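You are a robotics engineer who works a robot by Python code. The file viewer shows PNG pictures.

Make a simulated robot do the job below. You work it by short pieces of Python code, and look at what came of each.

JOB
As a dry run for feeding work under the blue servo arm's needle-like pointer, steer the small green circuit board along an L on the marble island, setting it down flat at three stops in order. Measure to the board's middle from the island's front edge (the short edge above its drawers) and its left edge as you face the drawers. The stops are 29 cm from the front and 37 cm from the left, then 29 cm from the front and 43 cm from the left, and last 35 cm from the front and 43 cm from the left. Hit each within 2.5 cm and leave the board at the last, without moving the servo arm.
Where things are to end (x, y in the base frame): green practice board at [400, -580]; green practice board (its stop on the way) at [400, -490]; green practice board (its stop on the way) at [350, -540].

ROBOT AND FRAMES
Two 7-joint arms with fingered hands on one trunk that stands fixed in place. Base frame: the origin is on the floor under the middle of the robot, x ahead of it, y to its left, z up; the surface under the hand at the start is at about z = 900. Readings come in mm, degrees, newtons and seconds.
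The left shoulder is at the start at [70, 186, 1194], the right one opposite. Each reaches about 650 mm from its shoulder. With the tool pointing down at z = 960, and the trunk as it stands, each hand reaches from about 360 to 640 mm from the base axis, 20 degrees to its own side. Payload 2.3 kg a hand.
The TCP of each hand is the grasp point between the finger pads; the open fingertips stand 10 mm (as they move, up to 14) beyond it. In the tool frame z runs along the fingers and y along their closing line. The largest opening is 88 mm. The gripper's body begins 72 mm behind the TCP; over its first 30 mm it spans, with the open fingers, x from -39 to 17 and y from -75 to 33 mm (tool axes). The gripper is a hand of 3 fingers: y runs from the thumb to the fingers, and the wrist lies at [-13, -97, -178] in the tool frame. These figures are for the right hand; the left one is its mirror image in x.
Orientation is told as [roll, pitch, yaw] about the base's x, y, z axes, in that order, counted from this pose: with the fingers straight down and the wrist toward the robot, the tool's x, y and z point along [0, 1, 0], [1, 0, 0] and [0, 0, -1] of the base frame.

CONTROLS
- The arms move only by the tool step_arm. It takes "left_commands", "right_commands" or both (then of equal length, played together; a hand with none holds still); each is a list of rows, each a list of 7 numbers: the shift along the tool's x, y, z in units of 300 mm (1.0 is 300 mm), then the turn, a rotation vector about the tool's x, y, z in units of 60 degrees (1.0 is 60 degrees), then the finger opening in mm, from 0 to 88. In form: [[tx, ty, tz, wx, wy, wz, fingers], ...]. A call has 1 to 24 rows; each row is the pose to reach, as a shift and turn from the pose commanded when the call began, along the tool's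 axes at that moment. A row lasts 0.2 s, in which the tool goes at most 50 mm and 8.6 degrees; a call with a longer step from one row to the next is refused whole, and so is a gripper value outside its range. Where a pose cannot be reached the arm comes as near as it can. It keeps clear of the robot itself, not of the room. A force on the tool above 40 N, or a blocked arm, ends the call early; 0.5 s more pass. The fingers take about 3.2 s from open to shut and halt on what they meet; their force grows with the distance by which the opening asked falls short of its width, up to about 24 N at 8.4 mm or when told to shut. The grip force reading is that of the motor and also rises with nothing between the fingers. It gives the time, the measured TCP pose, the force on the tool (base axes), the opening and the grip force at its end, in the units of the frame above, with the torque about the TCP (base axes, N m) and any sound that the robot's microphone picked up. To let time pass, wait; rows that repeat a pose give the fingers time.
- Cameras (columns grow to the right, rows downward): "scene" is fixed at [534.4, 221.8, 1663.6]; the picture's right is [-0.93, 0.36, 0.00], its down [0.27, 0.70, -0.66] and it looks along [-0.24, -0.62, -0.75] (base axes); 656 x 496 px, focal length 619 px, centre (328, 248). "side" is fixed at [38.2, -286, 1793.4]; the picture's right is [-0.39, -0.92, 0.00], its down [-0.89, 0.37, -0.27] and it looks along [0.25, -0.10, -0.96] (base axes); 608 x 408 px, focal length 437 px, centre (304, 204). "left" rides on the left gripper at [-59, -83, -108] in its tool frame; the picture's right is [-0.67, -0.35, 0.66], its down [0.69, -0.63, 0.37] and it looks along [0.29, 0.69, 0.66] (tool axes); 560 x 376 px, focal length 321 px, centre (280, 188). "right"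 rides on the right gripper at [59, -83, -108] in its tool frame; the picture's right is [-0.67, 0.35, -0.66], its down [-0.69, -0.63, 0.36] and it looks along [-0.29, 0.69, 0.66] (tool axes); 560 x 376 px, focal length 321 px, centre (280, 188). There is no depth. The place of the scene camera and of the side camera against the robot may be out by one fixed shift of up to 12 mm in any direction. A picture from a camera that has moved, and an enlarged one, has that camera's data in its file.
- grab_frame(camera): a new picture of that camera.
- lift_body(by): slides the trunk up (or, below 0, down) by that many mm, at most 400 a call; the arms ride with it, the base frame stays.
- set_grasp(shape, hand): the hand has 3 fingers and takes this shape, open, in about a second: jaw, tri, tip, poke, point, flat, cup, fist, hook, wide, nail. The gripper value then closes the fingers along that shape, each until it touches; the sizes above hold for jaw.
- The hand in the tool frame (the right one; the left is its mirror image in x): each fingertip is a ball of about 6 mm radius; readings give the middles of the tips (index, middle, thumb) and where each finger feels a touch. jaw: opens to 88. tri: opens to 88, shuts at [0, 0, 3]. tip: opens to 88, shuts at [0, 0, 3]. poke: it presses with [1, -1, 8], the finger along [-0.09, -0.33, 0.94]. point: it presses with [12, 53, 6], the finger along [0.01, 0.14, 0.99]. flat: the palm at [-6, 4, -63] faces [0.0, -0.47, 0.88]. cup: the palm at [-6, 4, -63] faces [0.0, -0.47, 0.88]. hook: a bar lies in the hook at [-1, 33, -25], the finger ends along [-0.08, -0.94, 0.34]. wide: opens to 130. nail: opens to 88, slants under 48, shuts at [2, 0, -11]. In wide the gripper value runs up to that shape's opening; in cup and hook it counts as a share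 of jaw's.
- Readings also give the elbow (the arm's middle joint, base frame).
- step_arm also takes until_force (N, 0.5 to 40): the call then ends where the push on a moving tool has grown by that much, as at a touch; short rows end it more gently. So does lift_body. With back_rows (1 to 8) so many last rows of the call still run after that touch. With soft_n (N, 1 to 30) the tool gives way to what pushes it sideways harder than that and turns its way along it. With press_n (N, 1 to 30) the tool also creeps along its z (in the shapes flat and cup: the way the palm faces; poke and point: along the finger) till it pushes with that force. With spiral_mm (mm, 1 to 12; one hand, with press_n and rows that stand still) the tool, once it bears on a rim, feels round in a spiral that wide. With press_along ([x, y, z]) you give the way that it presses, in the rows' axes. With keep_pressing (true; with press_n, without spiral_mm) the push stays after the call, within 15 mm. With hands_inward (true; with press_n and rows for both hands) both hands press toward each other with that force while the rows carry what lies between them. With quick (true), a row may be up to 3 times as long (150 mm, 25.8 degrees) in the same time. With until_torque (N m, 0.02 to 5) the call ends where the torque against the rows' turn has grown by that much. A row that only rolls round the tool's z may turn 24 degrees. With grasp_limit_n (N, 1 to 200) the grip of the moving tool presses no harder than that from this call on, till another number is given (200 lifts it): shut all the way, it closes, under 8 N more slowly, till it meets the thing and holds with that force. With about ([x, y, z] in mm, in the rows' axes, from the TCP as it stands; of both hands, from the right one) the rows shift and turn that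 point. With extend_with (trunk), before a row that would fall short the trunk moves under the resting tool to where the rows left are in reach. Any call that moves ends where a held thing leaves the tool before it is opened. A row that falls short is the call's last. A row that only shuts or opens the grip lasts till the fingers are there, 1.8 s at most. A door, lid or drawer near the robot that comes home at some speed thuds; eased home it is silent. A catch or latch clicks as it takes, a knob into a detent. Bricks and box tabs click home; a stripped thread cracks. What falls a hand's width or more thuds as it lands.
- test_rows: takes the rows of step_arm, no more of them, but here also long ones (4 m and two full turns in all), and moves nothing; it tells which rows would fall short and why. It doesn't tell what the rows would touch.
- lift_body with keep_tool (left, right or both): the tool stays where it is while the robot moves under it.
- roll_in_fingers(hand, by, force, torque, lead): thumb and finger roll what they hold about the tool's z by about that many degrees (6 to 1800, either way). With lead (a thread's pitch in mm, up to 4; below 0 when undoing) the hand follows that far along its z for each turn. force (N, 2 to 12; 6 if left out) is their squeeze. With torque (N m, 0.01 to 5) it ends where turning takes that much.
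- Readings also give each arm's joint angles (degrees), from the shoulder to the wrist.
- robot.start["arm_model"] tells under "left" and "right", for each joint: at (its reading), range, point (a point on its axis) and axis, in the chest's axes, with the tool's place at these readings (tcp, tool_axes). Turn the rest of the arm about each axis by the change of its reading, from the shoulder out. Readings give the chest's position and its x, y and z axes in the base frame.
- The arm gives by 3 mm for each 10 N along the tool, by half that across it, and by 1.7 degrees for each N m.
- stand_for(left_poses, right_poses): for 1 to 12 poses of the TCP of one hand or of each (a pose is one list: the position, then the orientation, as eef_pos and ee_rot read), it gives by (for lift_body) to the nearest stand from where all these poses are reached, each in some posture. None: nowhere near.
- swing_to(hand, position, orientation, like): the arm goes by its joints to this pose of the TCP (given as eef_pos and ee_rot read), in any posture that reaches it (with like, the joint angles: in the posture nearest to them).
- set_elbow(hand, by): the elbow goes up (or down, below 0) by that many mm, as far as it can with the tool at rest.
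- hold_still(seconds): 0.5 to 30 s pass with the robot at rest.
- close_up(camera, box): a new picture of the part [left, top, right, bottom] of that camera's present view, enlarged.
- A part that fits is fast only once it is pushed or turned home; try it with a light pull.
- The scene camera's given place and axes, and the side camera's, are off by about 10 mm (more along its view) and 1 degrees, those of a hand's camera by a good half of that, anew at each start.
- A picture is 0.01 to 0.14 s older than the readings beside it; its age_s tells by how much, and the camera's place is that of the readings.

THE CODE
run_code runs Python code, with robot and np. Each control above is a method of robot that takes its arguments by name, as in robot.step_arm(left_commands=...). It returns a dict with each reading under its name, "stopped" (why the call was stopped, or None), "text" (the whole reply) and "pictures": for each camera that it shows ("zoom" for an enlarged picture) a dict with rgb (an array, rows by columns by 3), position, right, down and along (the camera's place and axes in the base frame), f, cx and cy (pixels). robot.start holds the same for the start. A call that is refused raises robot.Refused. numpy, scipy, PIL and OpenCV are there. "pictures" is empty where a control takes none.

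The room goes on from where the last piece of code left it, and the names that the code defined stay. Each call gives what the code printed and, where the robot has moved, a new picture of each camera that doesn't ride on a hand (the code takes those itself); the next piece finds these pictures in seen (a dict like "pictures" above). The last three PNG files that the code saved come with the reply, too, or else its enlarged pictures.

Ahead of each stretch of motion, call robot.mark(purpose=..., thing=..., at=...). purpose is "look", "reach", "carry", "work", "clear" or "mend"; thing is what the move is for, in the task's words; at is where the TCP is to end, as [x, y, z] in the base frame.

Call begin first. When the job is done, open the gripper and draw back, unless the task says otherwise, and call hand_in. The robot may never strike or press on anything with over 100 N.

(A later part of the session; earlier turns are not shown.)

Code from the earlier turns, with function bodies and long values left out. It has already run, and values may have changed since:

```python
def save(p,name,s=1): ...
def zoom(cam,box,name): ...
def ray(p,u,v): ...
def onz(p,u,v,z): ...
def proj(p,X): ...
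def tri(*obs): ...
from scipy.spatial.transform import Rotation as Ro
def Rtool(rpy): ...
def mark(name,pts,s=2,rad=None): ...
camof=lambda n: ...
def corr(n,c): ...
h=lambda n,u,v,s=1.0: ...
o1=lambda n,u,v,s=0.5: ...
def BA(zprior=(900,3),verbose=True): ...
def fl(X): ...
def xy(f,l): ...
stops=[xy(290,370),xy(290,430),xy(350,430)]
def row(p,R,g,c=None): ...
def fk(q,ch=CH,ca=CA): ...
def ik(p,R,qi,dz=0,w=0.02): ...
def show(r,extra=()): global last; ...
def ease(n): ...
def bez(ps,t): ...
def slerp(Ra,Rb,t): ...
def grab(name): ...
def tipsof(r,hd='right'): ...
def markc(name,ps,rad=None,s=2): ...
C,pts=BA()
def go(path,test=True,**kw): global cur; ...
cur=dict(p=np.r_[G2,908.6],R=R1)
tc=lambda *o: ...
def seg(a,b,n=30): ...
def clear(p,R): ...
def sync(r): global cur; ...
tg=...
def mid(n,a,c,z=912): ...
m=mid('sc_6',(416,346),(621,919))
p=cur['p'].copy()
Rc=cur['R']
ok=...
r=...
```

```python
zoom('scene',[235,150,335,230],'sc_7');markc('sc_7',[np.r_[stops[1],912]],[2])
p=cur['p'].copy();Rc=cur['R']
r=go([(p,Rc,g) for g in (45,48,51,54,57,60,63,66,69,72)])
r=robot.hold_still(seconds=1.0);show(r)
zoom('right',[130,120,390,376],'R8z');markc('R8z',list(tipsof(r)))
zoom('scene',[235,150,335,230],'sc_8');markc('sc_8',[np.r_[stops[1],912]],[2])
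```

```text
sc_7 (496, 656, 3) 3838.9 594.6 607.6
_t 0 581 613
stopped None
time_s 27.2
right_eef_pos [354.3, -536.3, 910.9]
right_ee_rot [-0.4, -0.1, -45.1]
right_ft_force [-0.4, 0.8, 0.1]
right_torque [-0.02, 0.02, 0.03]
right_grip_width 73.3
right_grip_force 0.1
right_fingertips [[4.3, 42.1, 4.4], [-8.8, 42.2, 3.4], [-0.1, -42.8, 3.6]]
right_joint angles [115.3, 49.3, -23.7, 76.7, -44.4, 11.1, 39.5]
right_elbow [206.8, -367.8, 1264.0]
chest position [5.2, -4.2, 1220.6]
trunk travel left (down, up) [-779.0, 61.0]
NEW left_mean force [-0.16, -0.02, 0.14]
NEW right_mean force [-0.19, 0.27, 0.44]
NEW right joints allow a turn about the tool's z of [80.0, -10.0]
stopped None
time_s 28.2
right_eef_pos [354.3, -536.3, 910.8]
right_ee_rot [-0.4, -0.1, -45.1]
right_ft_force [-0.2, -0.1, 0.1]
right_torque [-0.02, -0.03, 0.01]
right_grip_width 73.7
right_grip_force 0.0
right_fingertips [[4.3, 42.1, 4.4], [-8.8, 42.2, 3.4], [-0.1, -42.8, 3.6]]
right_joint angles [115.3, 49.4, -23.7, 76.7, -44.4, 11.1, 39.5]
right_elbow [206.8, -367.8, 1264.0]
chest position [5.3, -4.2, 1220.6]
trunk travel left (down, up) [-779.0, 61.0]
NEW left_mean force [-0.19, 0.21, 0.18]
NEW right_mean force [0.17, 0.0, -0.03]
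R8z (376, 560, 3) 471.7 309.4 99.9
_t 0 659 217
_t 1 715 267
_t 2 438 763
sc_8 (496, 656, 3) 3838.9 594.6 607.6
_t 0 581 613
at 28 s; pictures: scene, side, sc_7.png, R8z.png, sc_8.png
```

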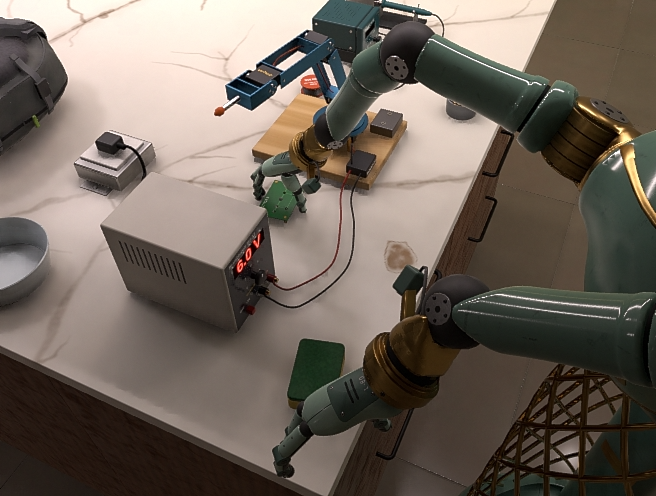

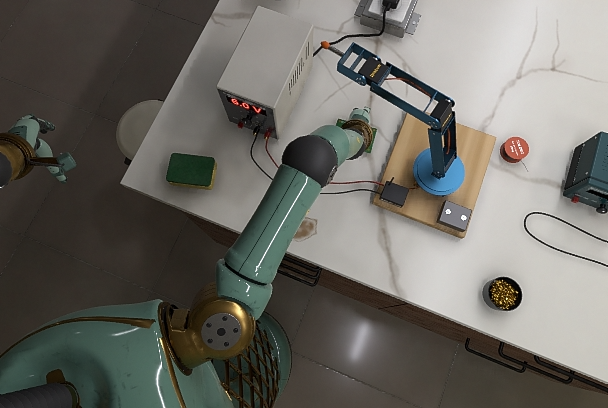

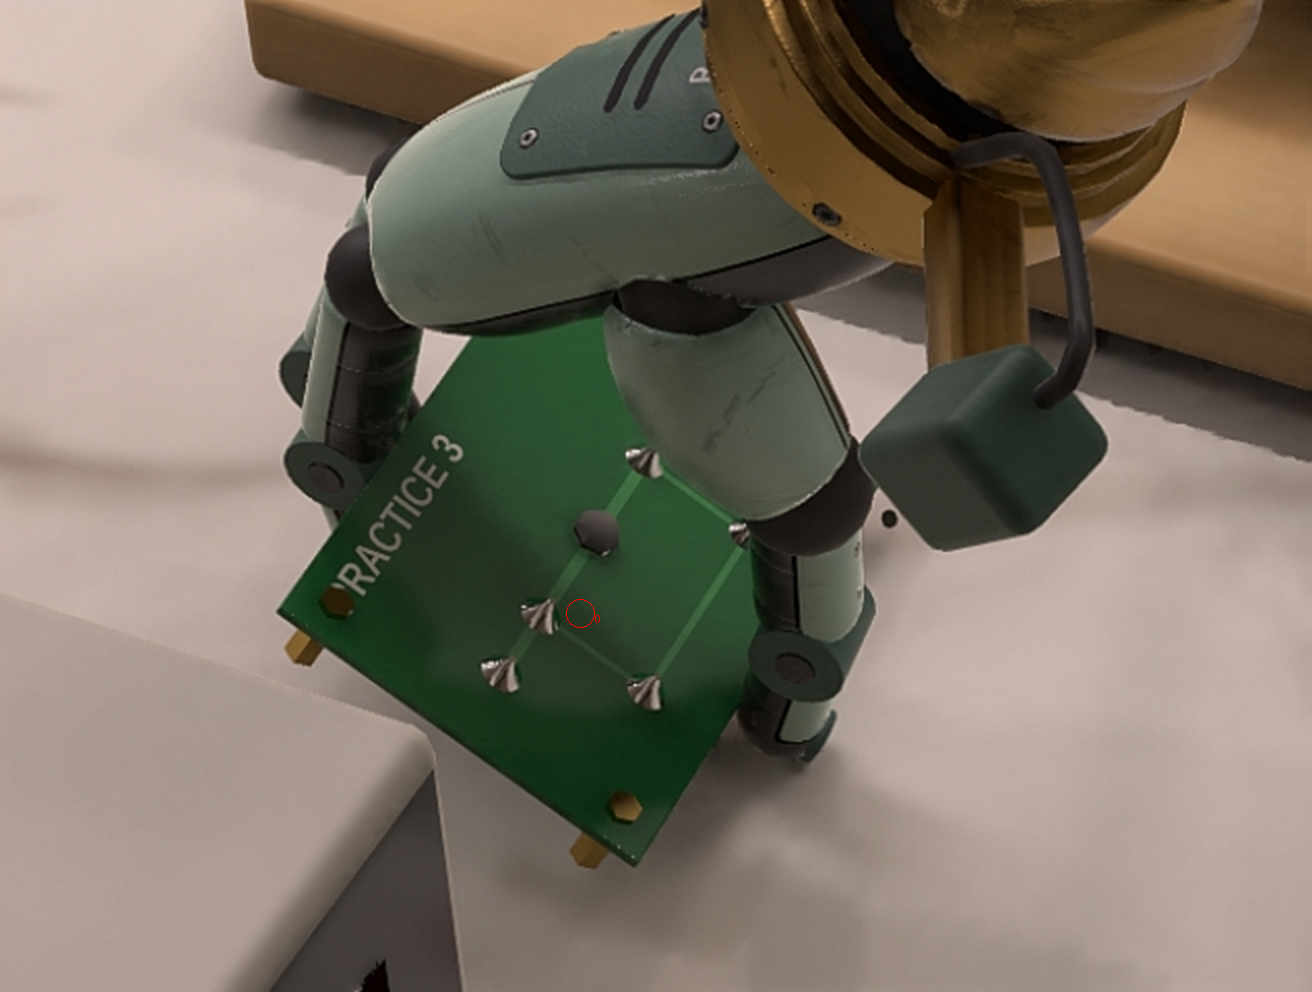

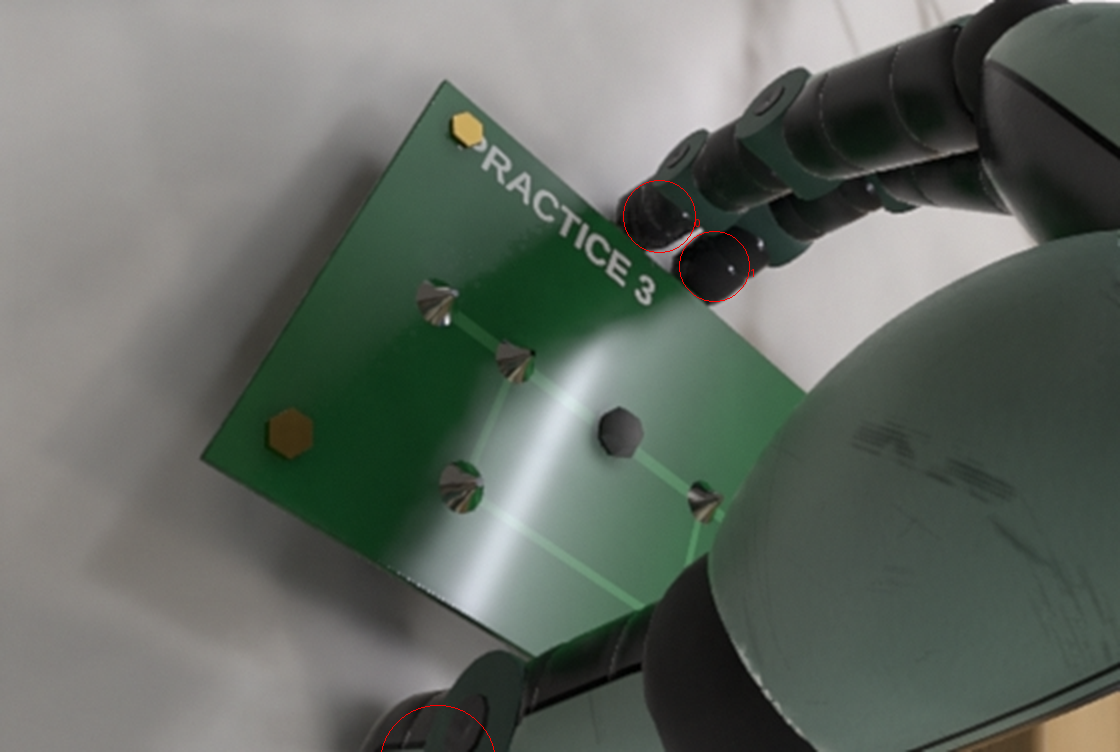

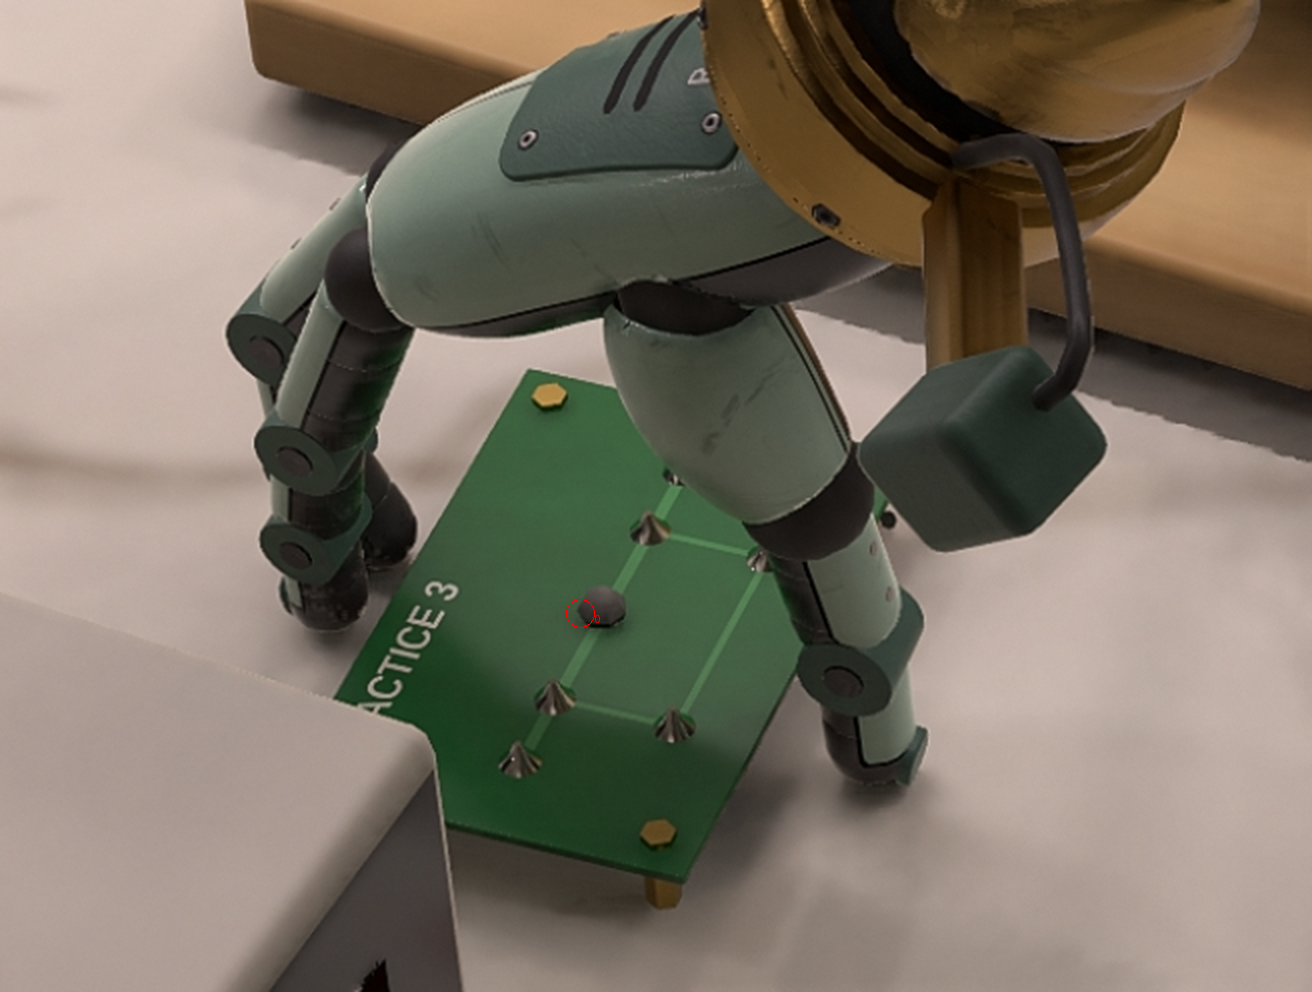

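```python
pc=corr('sc_8',C);Bc=onz(pc,528/2,369/2,912);Dd=onz(pc,688/2,875/2,912);m2=(Bc+Dd)/2
dd=Bc-Dd;yaw2=np.degrees(np.arctan2(dd[1],dd[0])+np.arctan2(88.5,59))
print('stop2',m2,fl(m2),np.linalg.norm(dd),yaw2)
off=np.array(last['right_eef_pos'])-cur['p'];Roff=Rtool(last['right_ee_rot'])@cur['R'].T
print(off)
Rw=lambda rpy: Roff.T@Rtool(rpy)
yg=float(np.clip(yaw2,-45,-39))
R3=Rw([0,-2,yg]);p3=np.r_[m2[:2]+[1.5,0],912.0]-off
robot.mark(purpose='reach',thing='small green circuit board',at=[round(m2[0]),round(m2[1]),912])
r=go([((cur['p']+p3)/2,slerp(cur['R'],R3,.5),72),(p3,R3,68),(p3,R3,64),(p3,R3,52),(p3,R3,52)],grasp_limit_n=4)
print(tipsof(r))
R4=Rw([0,-2,-45]);t3=stops[2]+[1.5,0]-off[:2]
p=cur['p'].copy()
cp=[p,p+[0,0,14],np.r_[t3,p[2]+11],np.r_[t3,p[2]+2]]
path=[(bez(cp,t),slerp(R3,R4,(t-.1)/.75),52) for t in ease(9)]
for a,b,_ in path: print(fl(a).round(0),clear(a,b))
print(robot.test_rows(right_commands=[row(*a) for a in path])['text'])
zoom('right',[130,120,390,376],'R9z');markc('R9z',list(tipsof(r)))
zoom('scene',[235,150,335,230],'sc_9');markc('sc_9',[np.r_[stops[1],912]],[2])
```

```text
stop2 [ 351.77 -535.68  912.  ] [286.69 431.27 912.  ] 106.15534064635527 -38.77995615244329
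[-0.43 -0.5  -0.2 ]
stopped None
time_s 30.6
right_eef_pos [353.5, -535.5, 910.8]
right_ee_rot [0.3, -2.0, -39.1]
right_ft_force [0.1, -0.1, 0.4]
right_torque [0.02, -0.03, 0.0]
right_grip_width 56.6
right_grip_force 3.8
right_fingertips [[5.2, 33.7, 2.9], [-8.6, 34.0, 3.0], [1.3, -33.4, 2.9]]
right_joint angles [118.2, 53.9, -22.9, 77.6, -50.9, 14.5, 35.7]
right_elbow [192.8, -375.6, 1261.7]
chest position [5.2, -4.4, 1220.6]
trunk travel left (down, up) [-779.0, 61.0]
NEW left_mean force [0.05, 0.15, 0.13]
NEW right_mean force [0.05, 0.03, 0.01]
NEW right_touch [[4.6, 29.9, 1.7], [-9.0, 30.1, 1.3], [1.2, -30.1, -1.4]]
NEW right joints allow a turn about the tool's z of [90.0, 0.0]
[[ 383.   -552.76  909.11]
 [ 374.54 -563.66  908.94]
 [ 328.5  -513.49  906.74]]
[289. 430. 915.] {'servo': [62, 70, 120], 'psu': [150, 134, 84]}
[293. 429. 918.] {'servo': [58, 66, 115], 'psu': [149, 134, 81]}
[301. 429. 920.] {'servo': [50, 62, 107], 'psu': [147, 132, 77]}
[313. 429. 922.] {'servo': [41, 60, 98], 'psu': [144, 131, 73]}
[326. 429. 922.] {'servo': [32, 61, 91], 'psu': [142, 129, 70]}
[338. 429. 920.] {'servo': [25, 63, 86], 'psu': [139, 128, 68]}
[346. 428. 918.] {'servo': [23, 63, 84], 'psu': [137, 126, 66]}
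[350. 428. 916.] {'servo': [23, 64, 84], 'psu': [136, 126, 66]}
[351. 428. 914.] {'servo': [24, 66, 86], 'psu': [135, 126, 66]}
every row is in reach
right fingertips at the last pose, as now bent (base frame): [[427.0, -600.0, 912.0], [417.0, -610.0, 912.0], [376.0, -555.0, 909.0]]
R9z (376, 560, 3) 471.7 309.4 99.9
_t 0 644 247
_t 1 701 303
_t 2 469 676
sc_9 (496, 656, 3) 3838.9 594.6 607.6
_t 0 581 613
at 31 s; pictures: scene, side, R9z.png, sc_9.png
```

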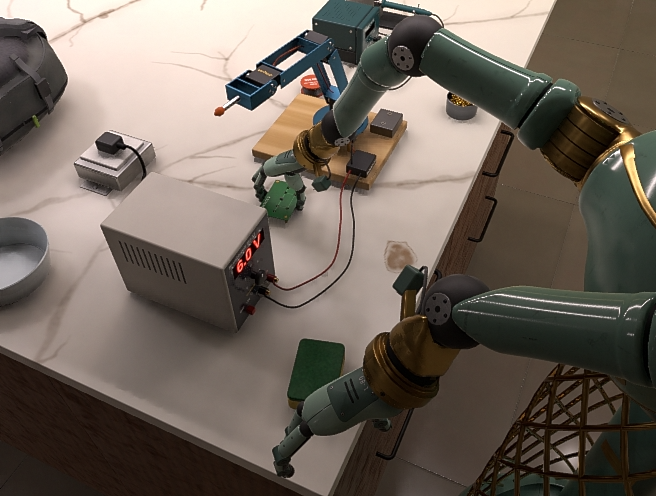

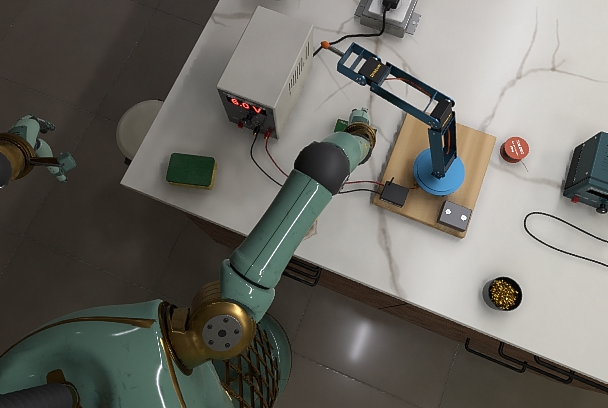

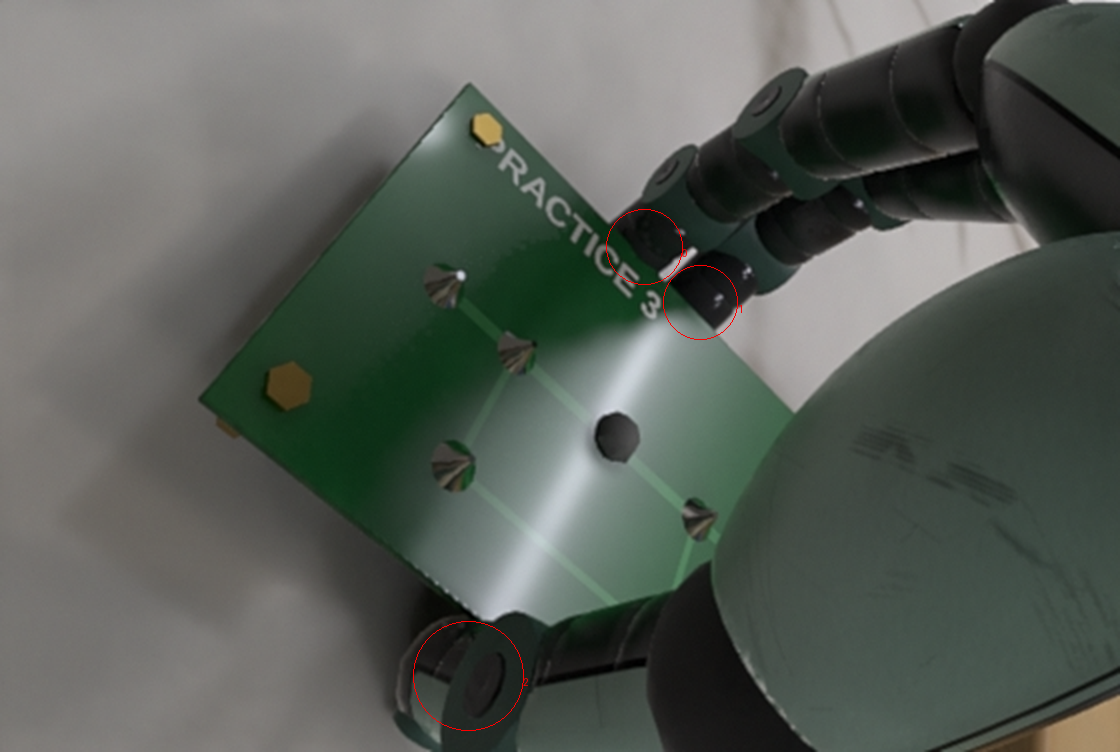

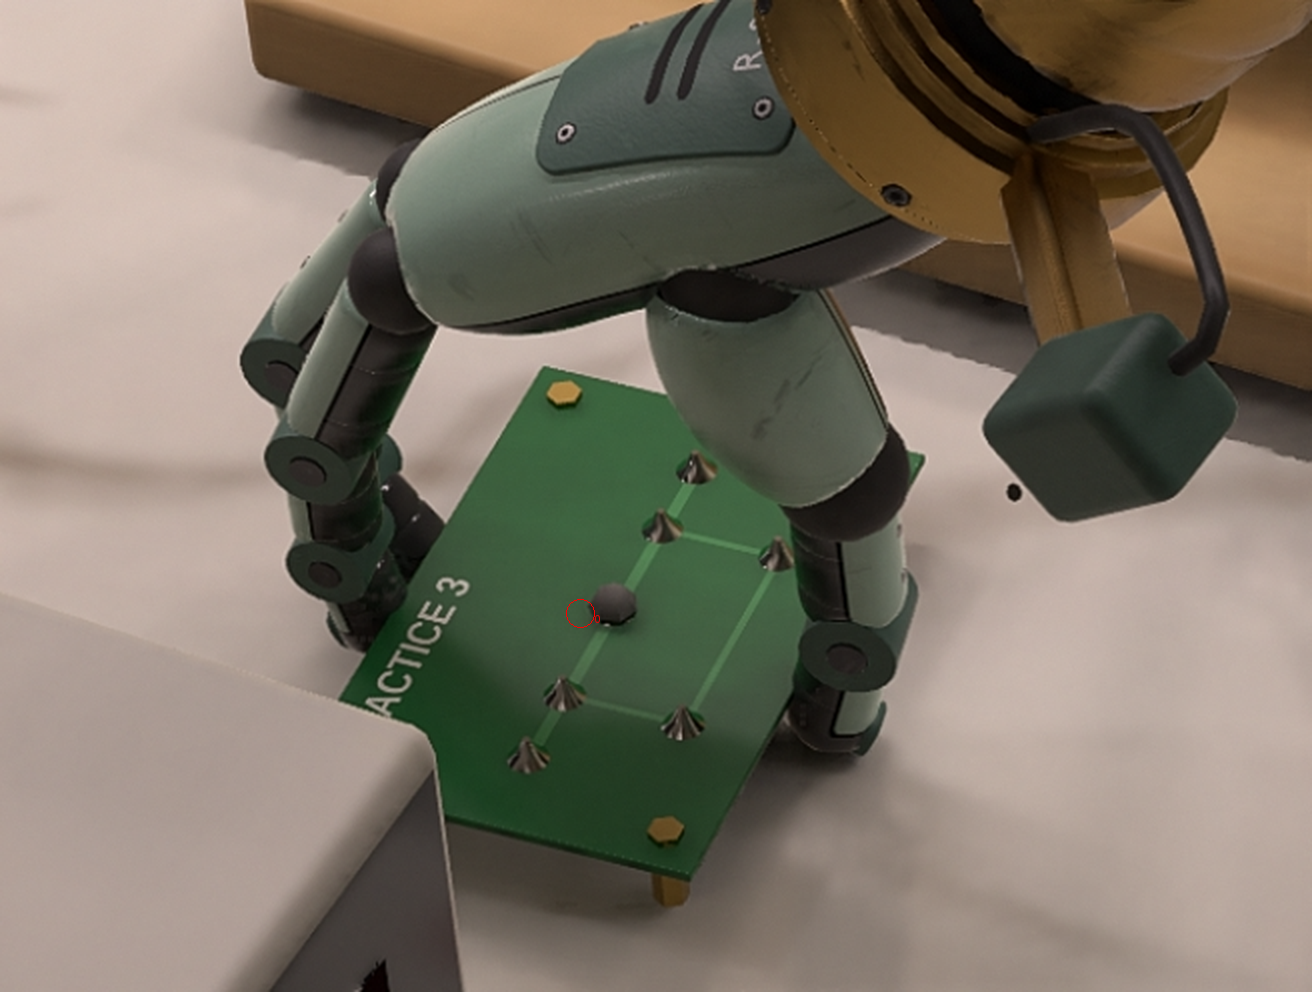

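```python
robot.mark(purpose='carry',thing='small green circuit board',at=[399,-580,911])
r=go(path)
if r and r['stopped'] is None:
    dz=r['right_eef_pos'][2]-910.6
    dxy=np.clip(stops[2]+[2,-.5]-np.array(r['right_eef_pos'][:2]),-3,3);print(dz,dxy)
    r=go([(cur['p']+np.r_[dxy,-dz*t],R4,52) for t in (.5,.8,1)],until_force=2.5)
print(fl(last['right_eef_pos']),tipsof(last))
zoom('right',[130,120,390,376],'R10z');markc('R10z',list(tipsof(last)))
zoom('scene',[190,50,350,225],'sc_10');markc('sc_10',[np.r_[stops[2],912],pts['tip'],pts['wb_bn']],[2,7,1])
```

```text
stopped None
time_s 33.4
right_eef_pos [400.1, -580.4, 914.0]
right_ee_rot [0.4, -2.0, -44.8]
right_ft_force [0.0, 0.2, 0.2]
right_torque [-0.01, -0.01, 0.01]
right_grip_width 52.0
right_grip_force 0.5
right_fingertips [[5.0, 33.3, 2.9], [-9.1, 31.9, 2.8], [0.5, -33.4, 3.0]]
right_joint angles [90.1, 64.6, 30.8, 43.2, -52.7, -15.1, 17.7]
right_elbow [179.6, -386.5, 1199.9]
chest position [5.1, -6.0, 1221.3]
trunk travel left (down, up) [-779.0, 61.0]
NEW right_touch [[6.1, 32.6, -8.3], None, [0.5, -27.6, -1.4]]
NEW right joints allow a turn about the tool's z of [0.0, 0.0]
3.3999999999999773 [-0.67  0.36]
stopped None
time_s 34.4
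right_eef_pos [398.5, -579.1, 910.5]
right_ee_rot [0.4, -2.0, -44.8]
right_ft_force [0.6, -0.7, 0.8]
right_torque [0.02, 0.01, -0.01]
right_grip_width 52.2
right_grip_force 0.6
right_fingertips [[5.0, 33.3, 2.9], [-9.1, 31.9, 2.8], [0.5, -33.4, 3.0]]
right_joint angles [88.9, 64.4, 31.4, 42.8, -52.1, -14.7, 17.4]
right_elbow [177.2, -388.4, 1196.0]
chest position [5.1, -6.0, 1221.3]
trunk travel left (down, up) [-779.0, 61.0]
NEW right_touch [[5.9, 31.6, -7.7], None, [0.9, -29.9, 2.4]]
NEW right joints allow a turn about the tool's z of [0.0, 0.0]
[350.44 428.93 910.5 ] [[ 425.72 -599.06  908.8 ]
 [ 414.79 -608.08  908.75]
 [ 375.26 -555.28  906.34]]
R10z (376, 560, 3) 471.7 309.4 99.9
_t 0 635 256
_t 1 690 319
_t 2 461 687
sc_10 (496, 656, 3) 1754.9 492.4 561.2
_t 0 537 793
_t 1 370 348
_t 2 555 343
at 34 s; pictures: scene, side, R10z.png, sc_10.png
```

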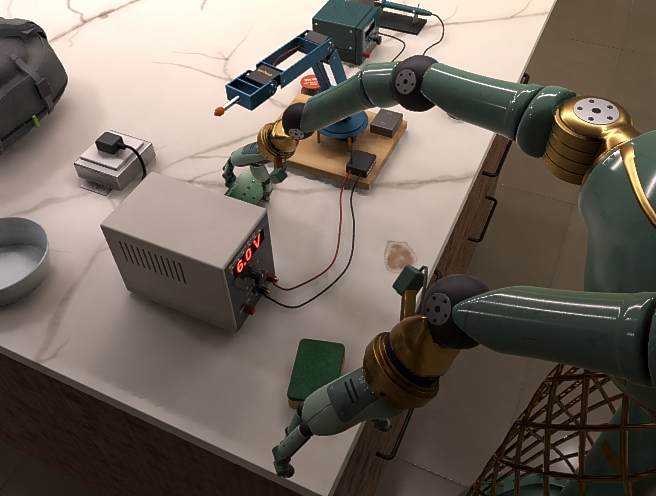

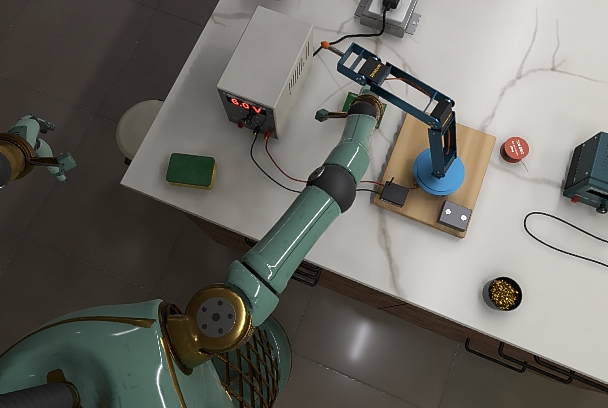

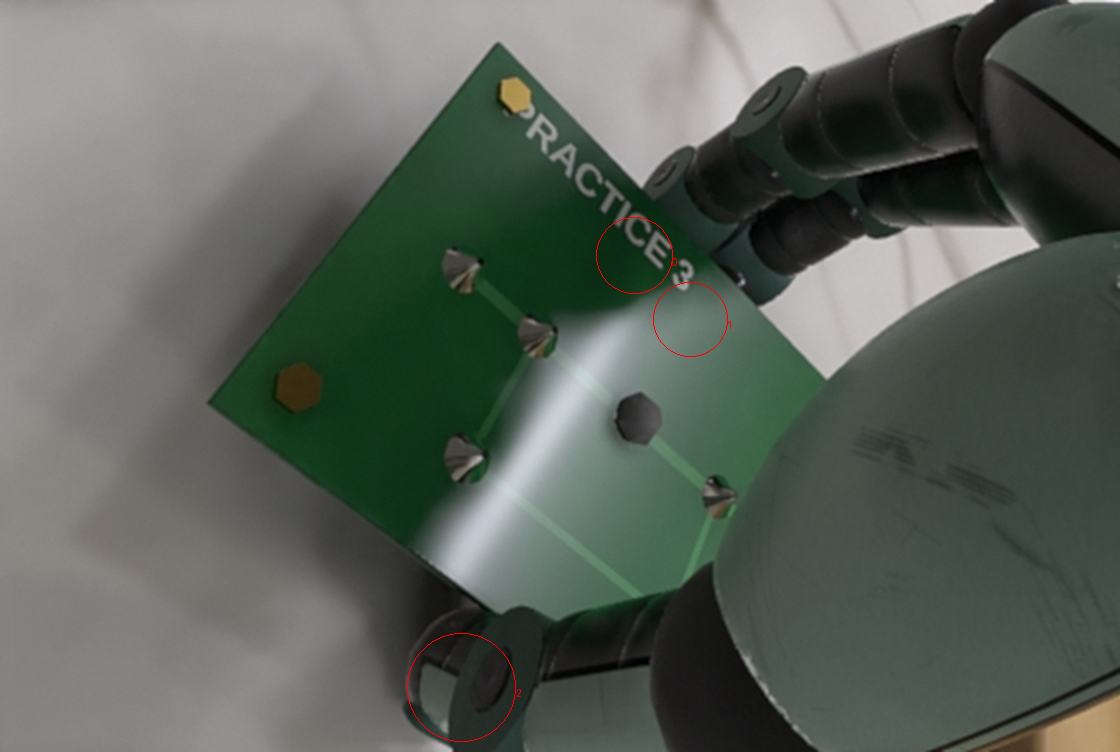

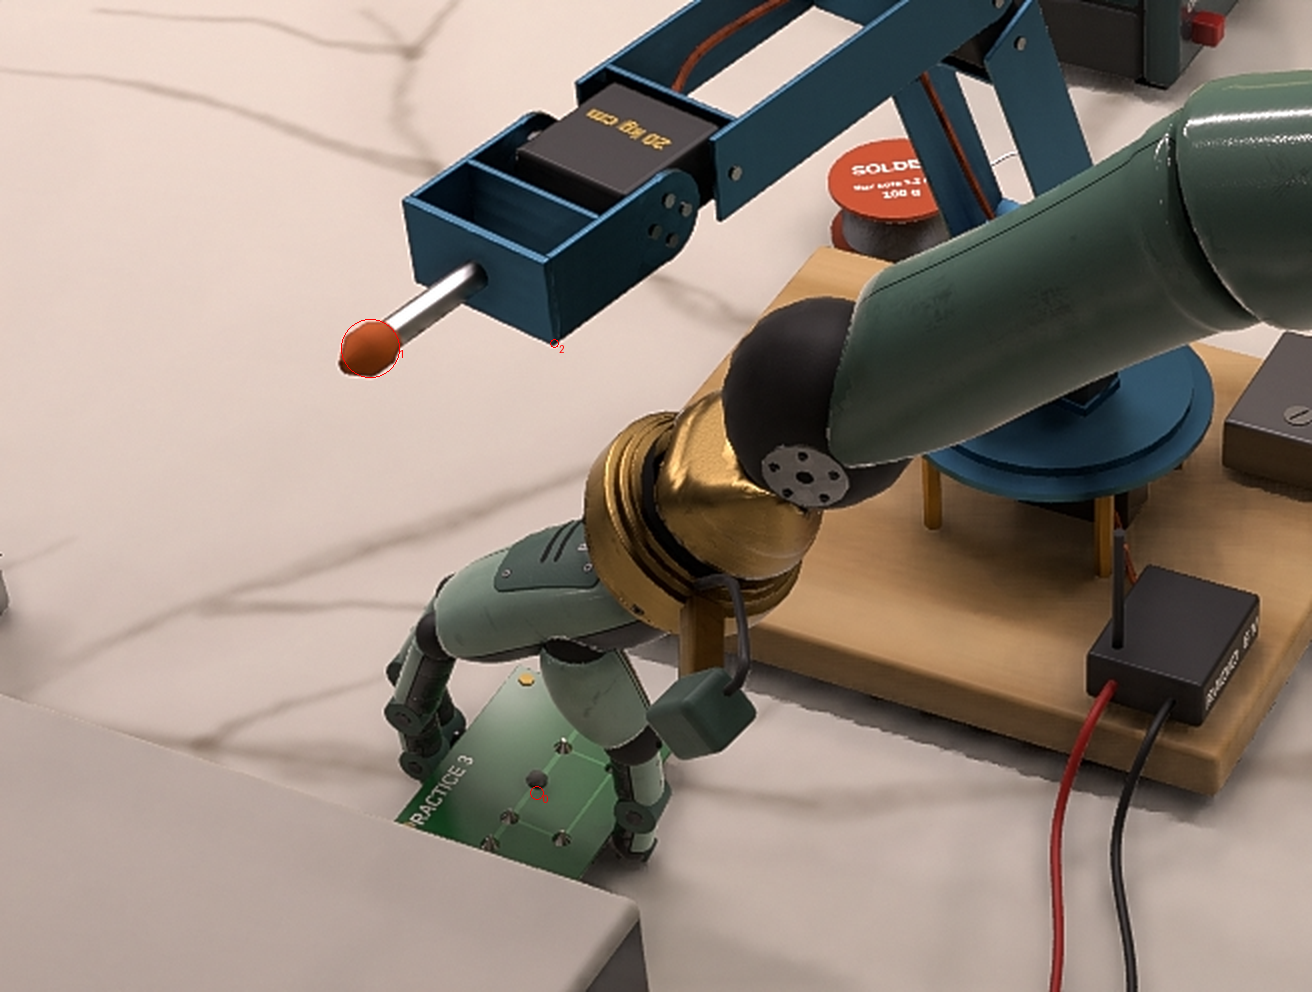

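```python
robot.mark(purpose='clear',thing='small green circuit board',at=[399,-579,912])
p=cur['p'].copy();Rc=cur['R']
r=go([(p+[0,0,dz],Rc,g) for g,dz in ((56,0),(60,0),(64,.3),(68,.6),(73,1),(78,1.5),(86,1.5))])
zoom('right',[130,120,390,376],'R11z');markc('R11z',list(tipsof(r)))
zoom('scene',[205,140,300,215],'sc_11');markc('sc_11',[np.r_[stops[2],912]],[2])
zoom('side',[325,70,410,140],'si_11');markc('si_11',[np.r_[stops[2],912]],[2])
p=cur['p'].copy();f0,l0,z0=fl(p)
P3=lambda f,l,z:np.r_[xy(f,l),z]
Re=Rw([0,-14,-45])
cp=[p,P3(f0,l0,z0+30),P3(f0,l0,z0+36),P3(260,l0-10,950),P3(190,l0-25,1020)]
ts=ease(13)
path=[(bez(cp,t),slerp(Rc,Re,t/.35),86) for t in ts]
ft=np.array(r['right_fingertips'])
for a,b,_ in path: print(fl(a).round(0),clear(a,b),[fl(a+b@x).round(0) for x in ft[1:]])
print(robot.test_rows(right_commands=[row(*a) for a in path])['text'])
```

```text
stopped None
time_s 37.4
right_eef_pos [398.6, -578.1, 912.2]
right_ee_rot [0.4, -2.0, -44.8]
right_ft_force [0.4, 0.0, -0.1]
right_torque [0.02, -0.02, 0.0]
right_grip_width 81.3
right_grip_force 0.0
right_fingertips [[5.2, 47.8, 1.9], [-8.7, 48.7, 3.8], [-0.6, -49.0, 2.0]]
right_joint angles [89.9, 64.5, 30.4, 43.5, -52.6, -14.5, 18.2]
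right_elbow [179.9, -386.6, 1199.9]
chest position [5.0, -5.9, 1221.3]
trunk travel left (down, up) [-779.0, 61.0]
NEW right joints allow a turn about the tool's z of [0.0, 0.0]
R11z (376, 560, 3) 471.7 309.4 99.9
_t 0 669 187
_t 1 715 243
_t 2 403 839
sc_11 (496, 656, 3) 4094.9 827.3 714.2
_t 0 610 660
si_11 (408, 608, 3) 2545.7 -66.1 781.0
_t 0 567 481
[350. 428. 918.] {'servo': [26, 65, 87], 'psu': [136, 126, 67]} [array([399., 437., 917.]), array([302., 429., 912.])]
[350. 428. 924.] {'servo': [28, 62, 86], 'psu': [136, 126, 66]} [array([399., 437., 925.]), array([301., 429., 917.])]
[348. 428. 930.] {'servo': [33, 60, 88], 'psu': [136, 126, 66]} [array([397., 437., 933.]), array([300., 429., 921.])]
[344. 428. 936.] {'servo': [42, 55, 93], 'psu': [136, 126, 65]} [array([393., 436., 942.]), array([297., 428., 924.])]
[337. 427. 941.] {'servo': [54, 54, 100], 'psu': [136, 125, 64]} [array([385., 436., 950.]), array([290., 428., 927.])]
[325. 425. 947.] {'servo': [61, 52, 103], 'psu': [138, 123, 64]} [array([373., 434., 955.]), array([278., 426., 933.])]
[309. 423. 953.] {'servo': [74, 55, 111], 'psu': [141, 121, 67]} [array([357., 432., 961.]), array([262., 424., 939.])]
[289. 420. 960.] {'servo': [91, 63, 123], 'psu': [148, 119, 75]} [array([337., 429., 968.]), array([242., 421., 946.])]
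[266. 417. 969.] {'servo': [112, 73, 139], 'psu': [158, 120, 88]} [array([314., 426., 978.]), array([219., 418., 955.])]
[243. 413. 981.] {'servo': [134, 88, 156], 'psu': [172, 127, 106]} [array([291., 422., 989.]), array([196., 414., 967.])]
[221. 410. 994.] {'servo': [156, 106, 173], 'psu': [187, 138, 125]} [array([ 270.,  418., 1002.]), array([174., 410., 980.])]
[ 203.  406. 1008.] {'servo': [174, 122, 189], 'psu': [203, 151, 143]} [array([ 251.,  415., 1016.]), array([156., 407., 994.])]
[ 190.  404. 1020.] {'servo': [188, 136, 201], 'psu': [216, 162, 158]} [array([ 238.,  412., 1028.]), array([ 143.,  404., 1006.])]
every row is in reach
right fingertips at the last pose, as now bent (base frame): [[340.0, -478.0, 1030.0], [331.0, -489.0, 1028.0], [269.0, -415.0, 1006.0]]
at 37 s; pictures: scene, side, R11z.png, sc_11.png, si_11.png
```

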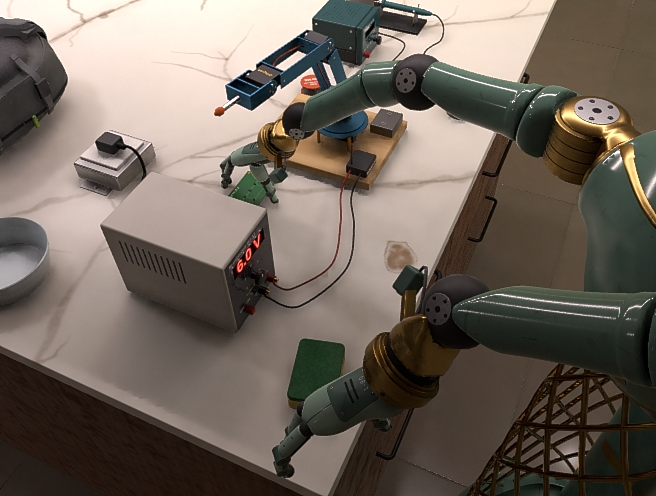

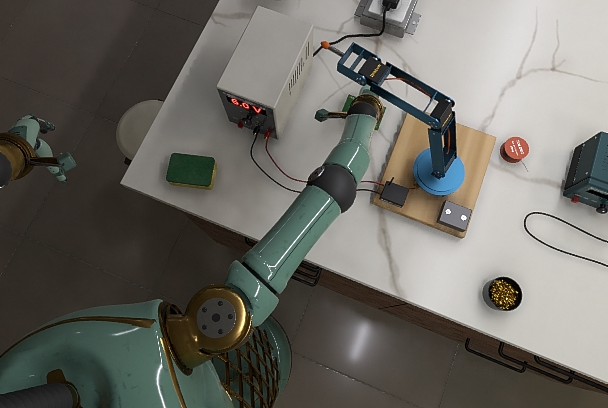

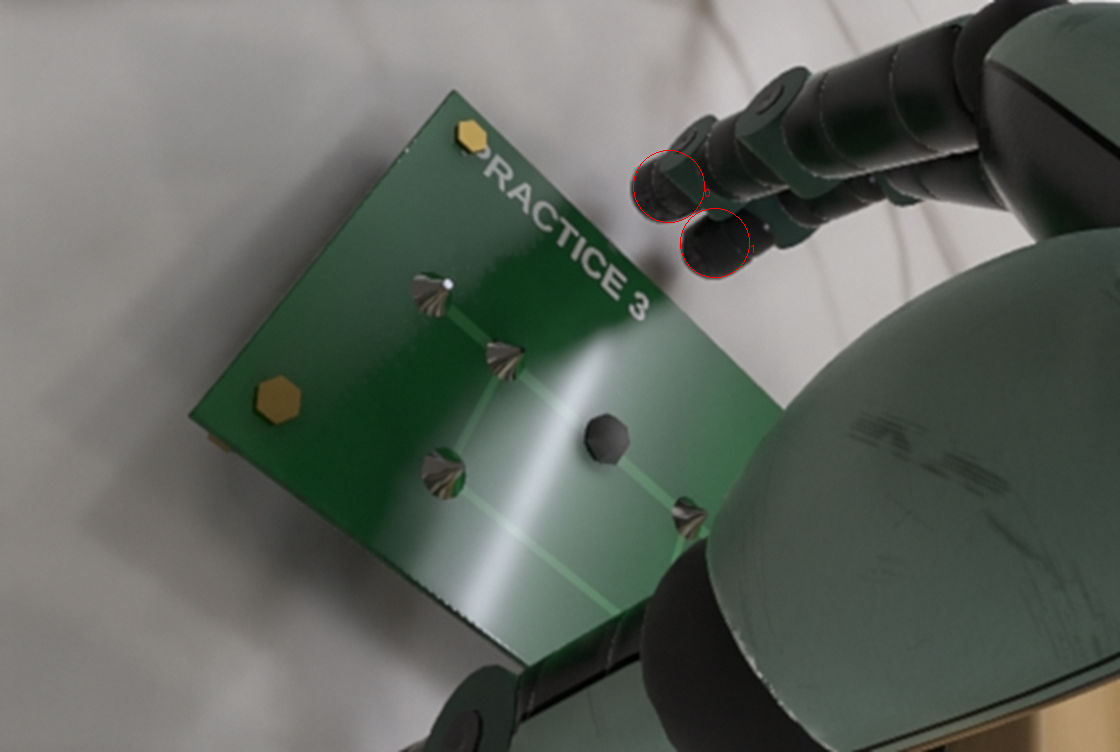

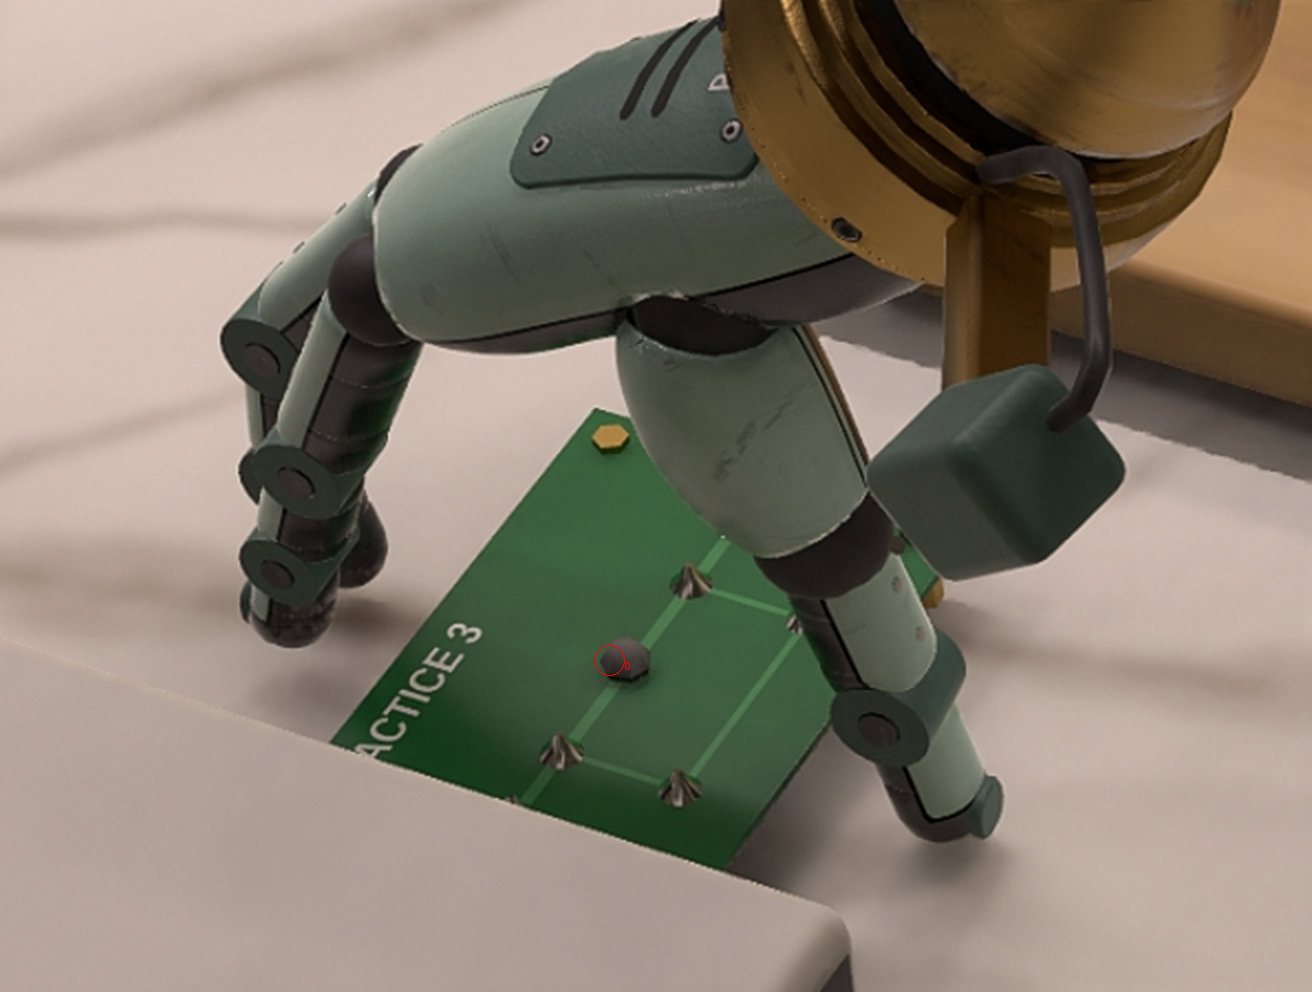

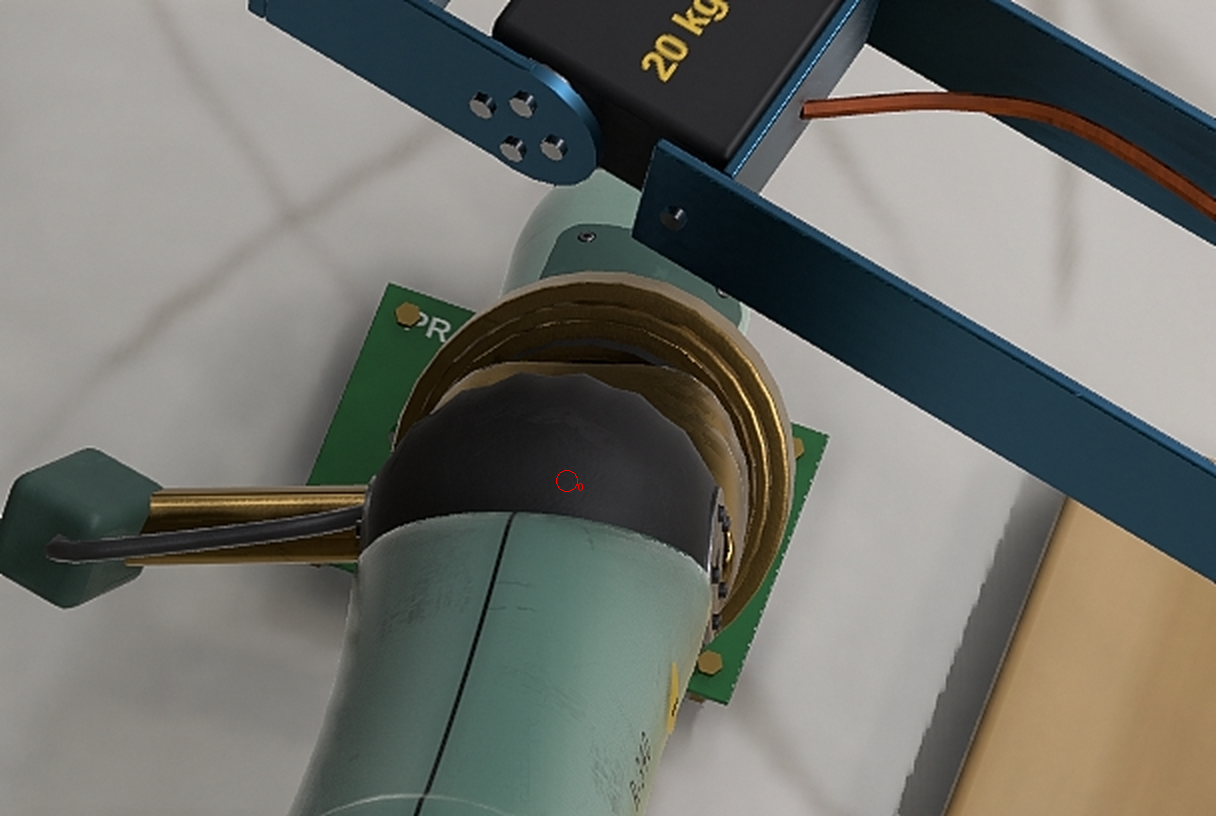

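```python
robot.mark(purpose='clear',thing='small green circuit board',at=[float(round(v)) for v in path[-1][0]])
r=go(path)
zoom('side',[295,30,430,150],'si_12');markc('si_12',[np.r_[stops[2],912],pts['tip'],pts['wb_bn']],[2,7,1])
zoom('scene',[190,20,420,225],'sc_12');markc('sc_12',[np.r_[stops[2],912],pts['tip'],pts['wb_bn'],pts['wood_nl']],[2,7,1,1])
```

```text
stopped None
time_s 41.2
right_eef_pos [302.3, -447.3, 1019.2]
right_ee_rot [0.4, -14.1, -44.7]
right_ft_force [-0.7, 0.2, 0.0]
right_torque [0.03, 0.02, 0.02]
right_grip_width 81.3
right_grip_force 0.0
right_fingertips [[5.2, 47.8, 1.9], [-8.7, 48.7, 3.8], [-0.6, -49.0, 2.0]]
right_joint angles [132.0, 15.8, -51.9, 133.6, -24.2, 55.0, 36.1]
right_elbow [237.8, -267.7, 1354.3]
chest position [5.2, -3.4, 1221.1]
trunk travel left (down, up) [-779.0, 61.0]
NEW right joints allow a turn about the tool's z of [220.0, -330.0]
si_12 (408, 608, 3) 1485.0 105.1 591.6
_t 0 618 553
_t 1 354 102
_t 2 435 277
sc_12 (496, 656, 3) 1498.1 383.6 551.6
_t 0 385 822
_t 1 243 443
_t 2 400 438
_t 3 967 794
at 41 s; pictures: scene, side, si_12.png, sc_12.png
```

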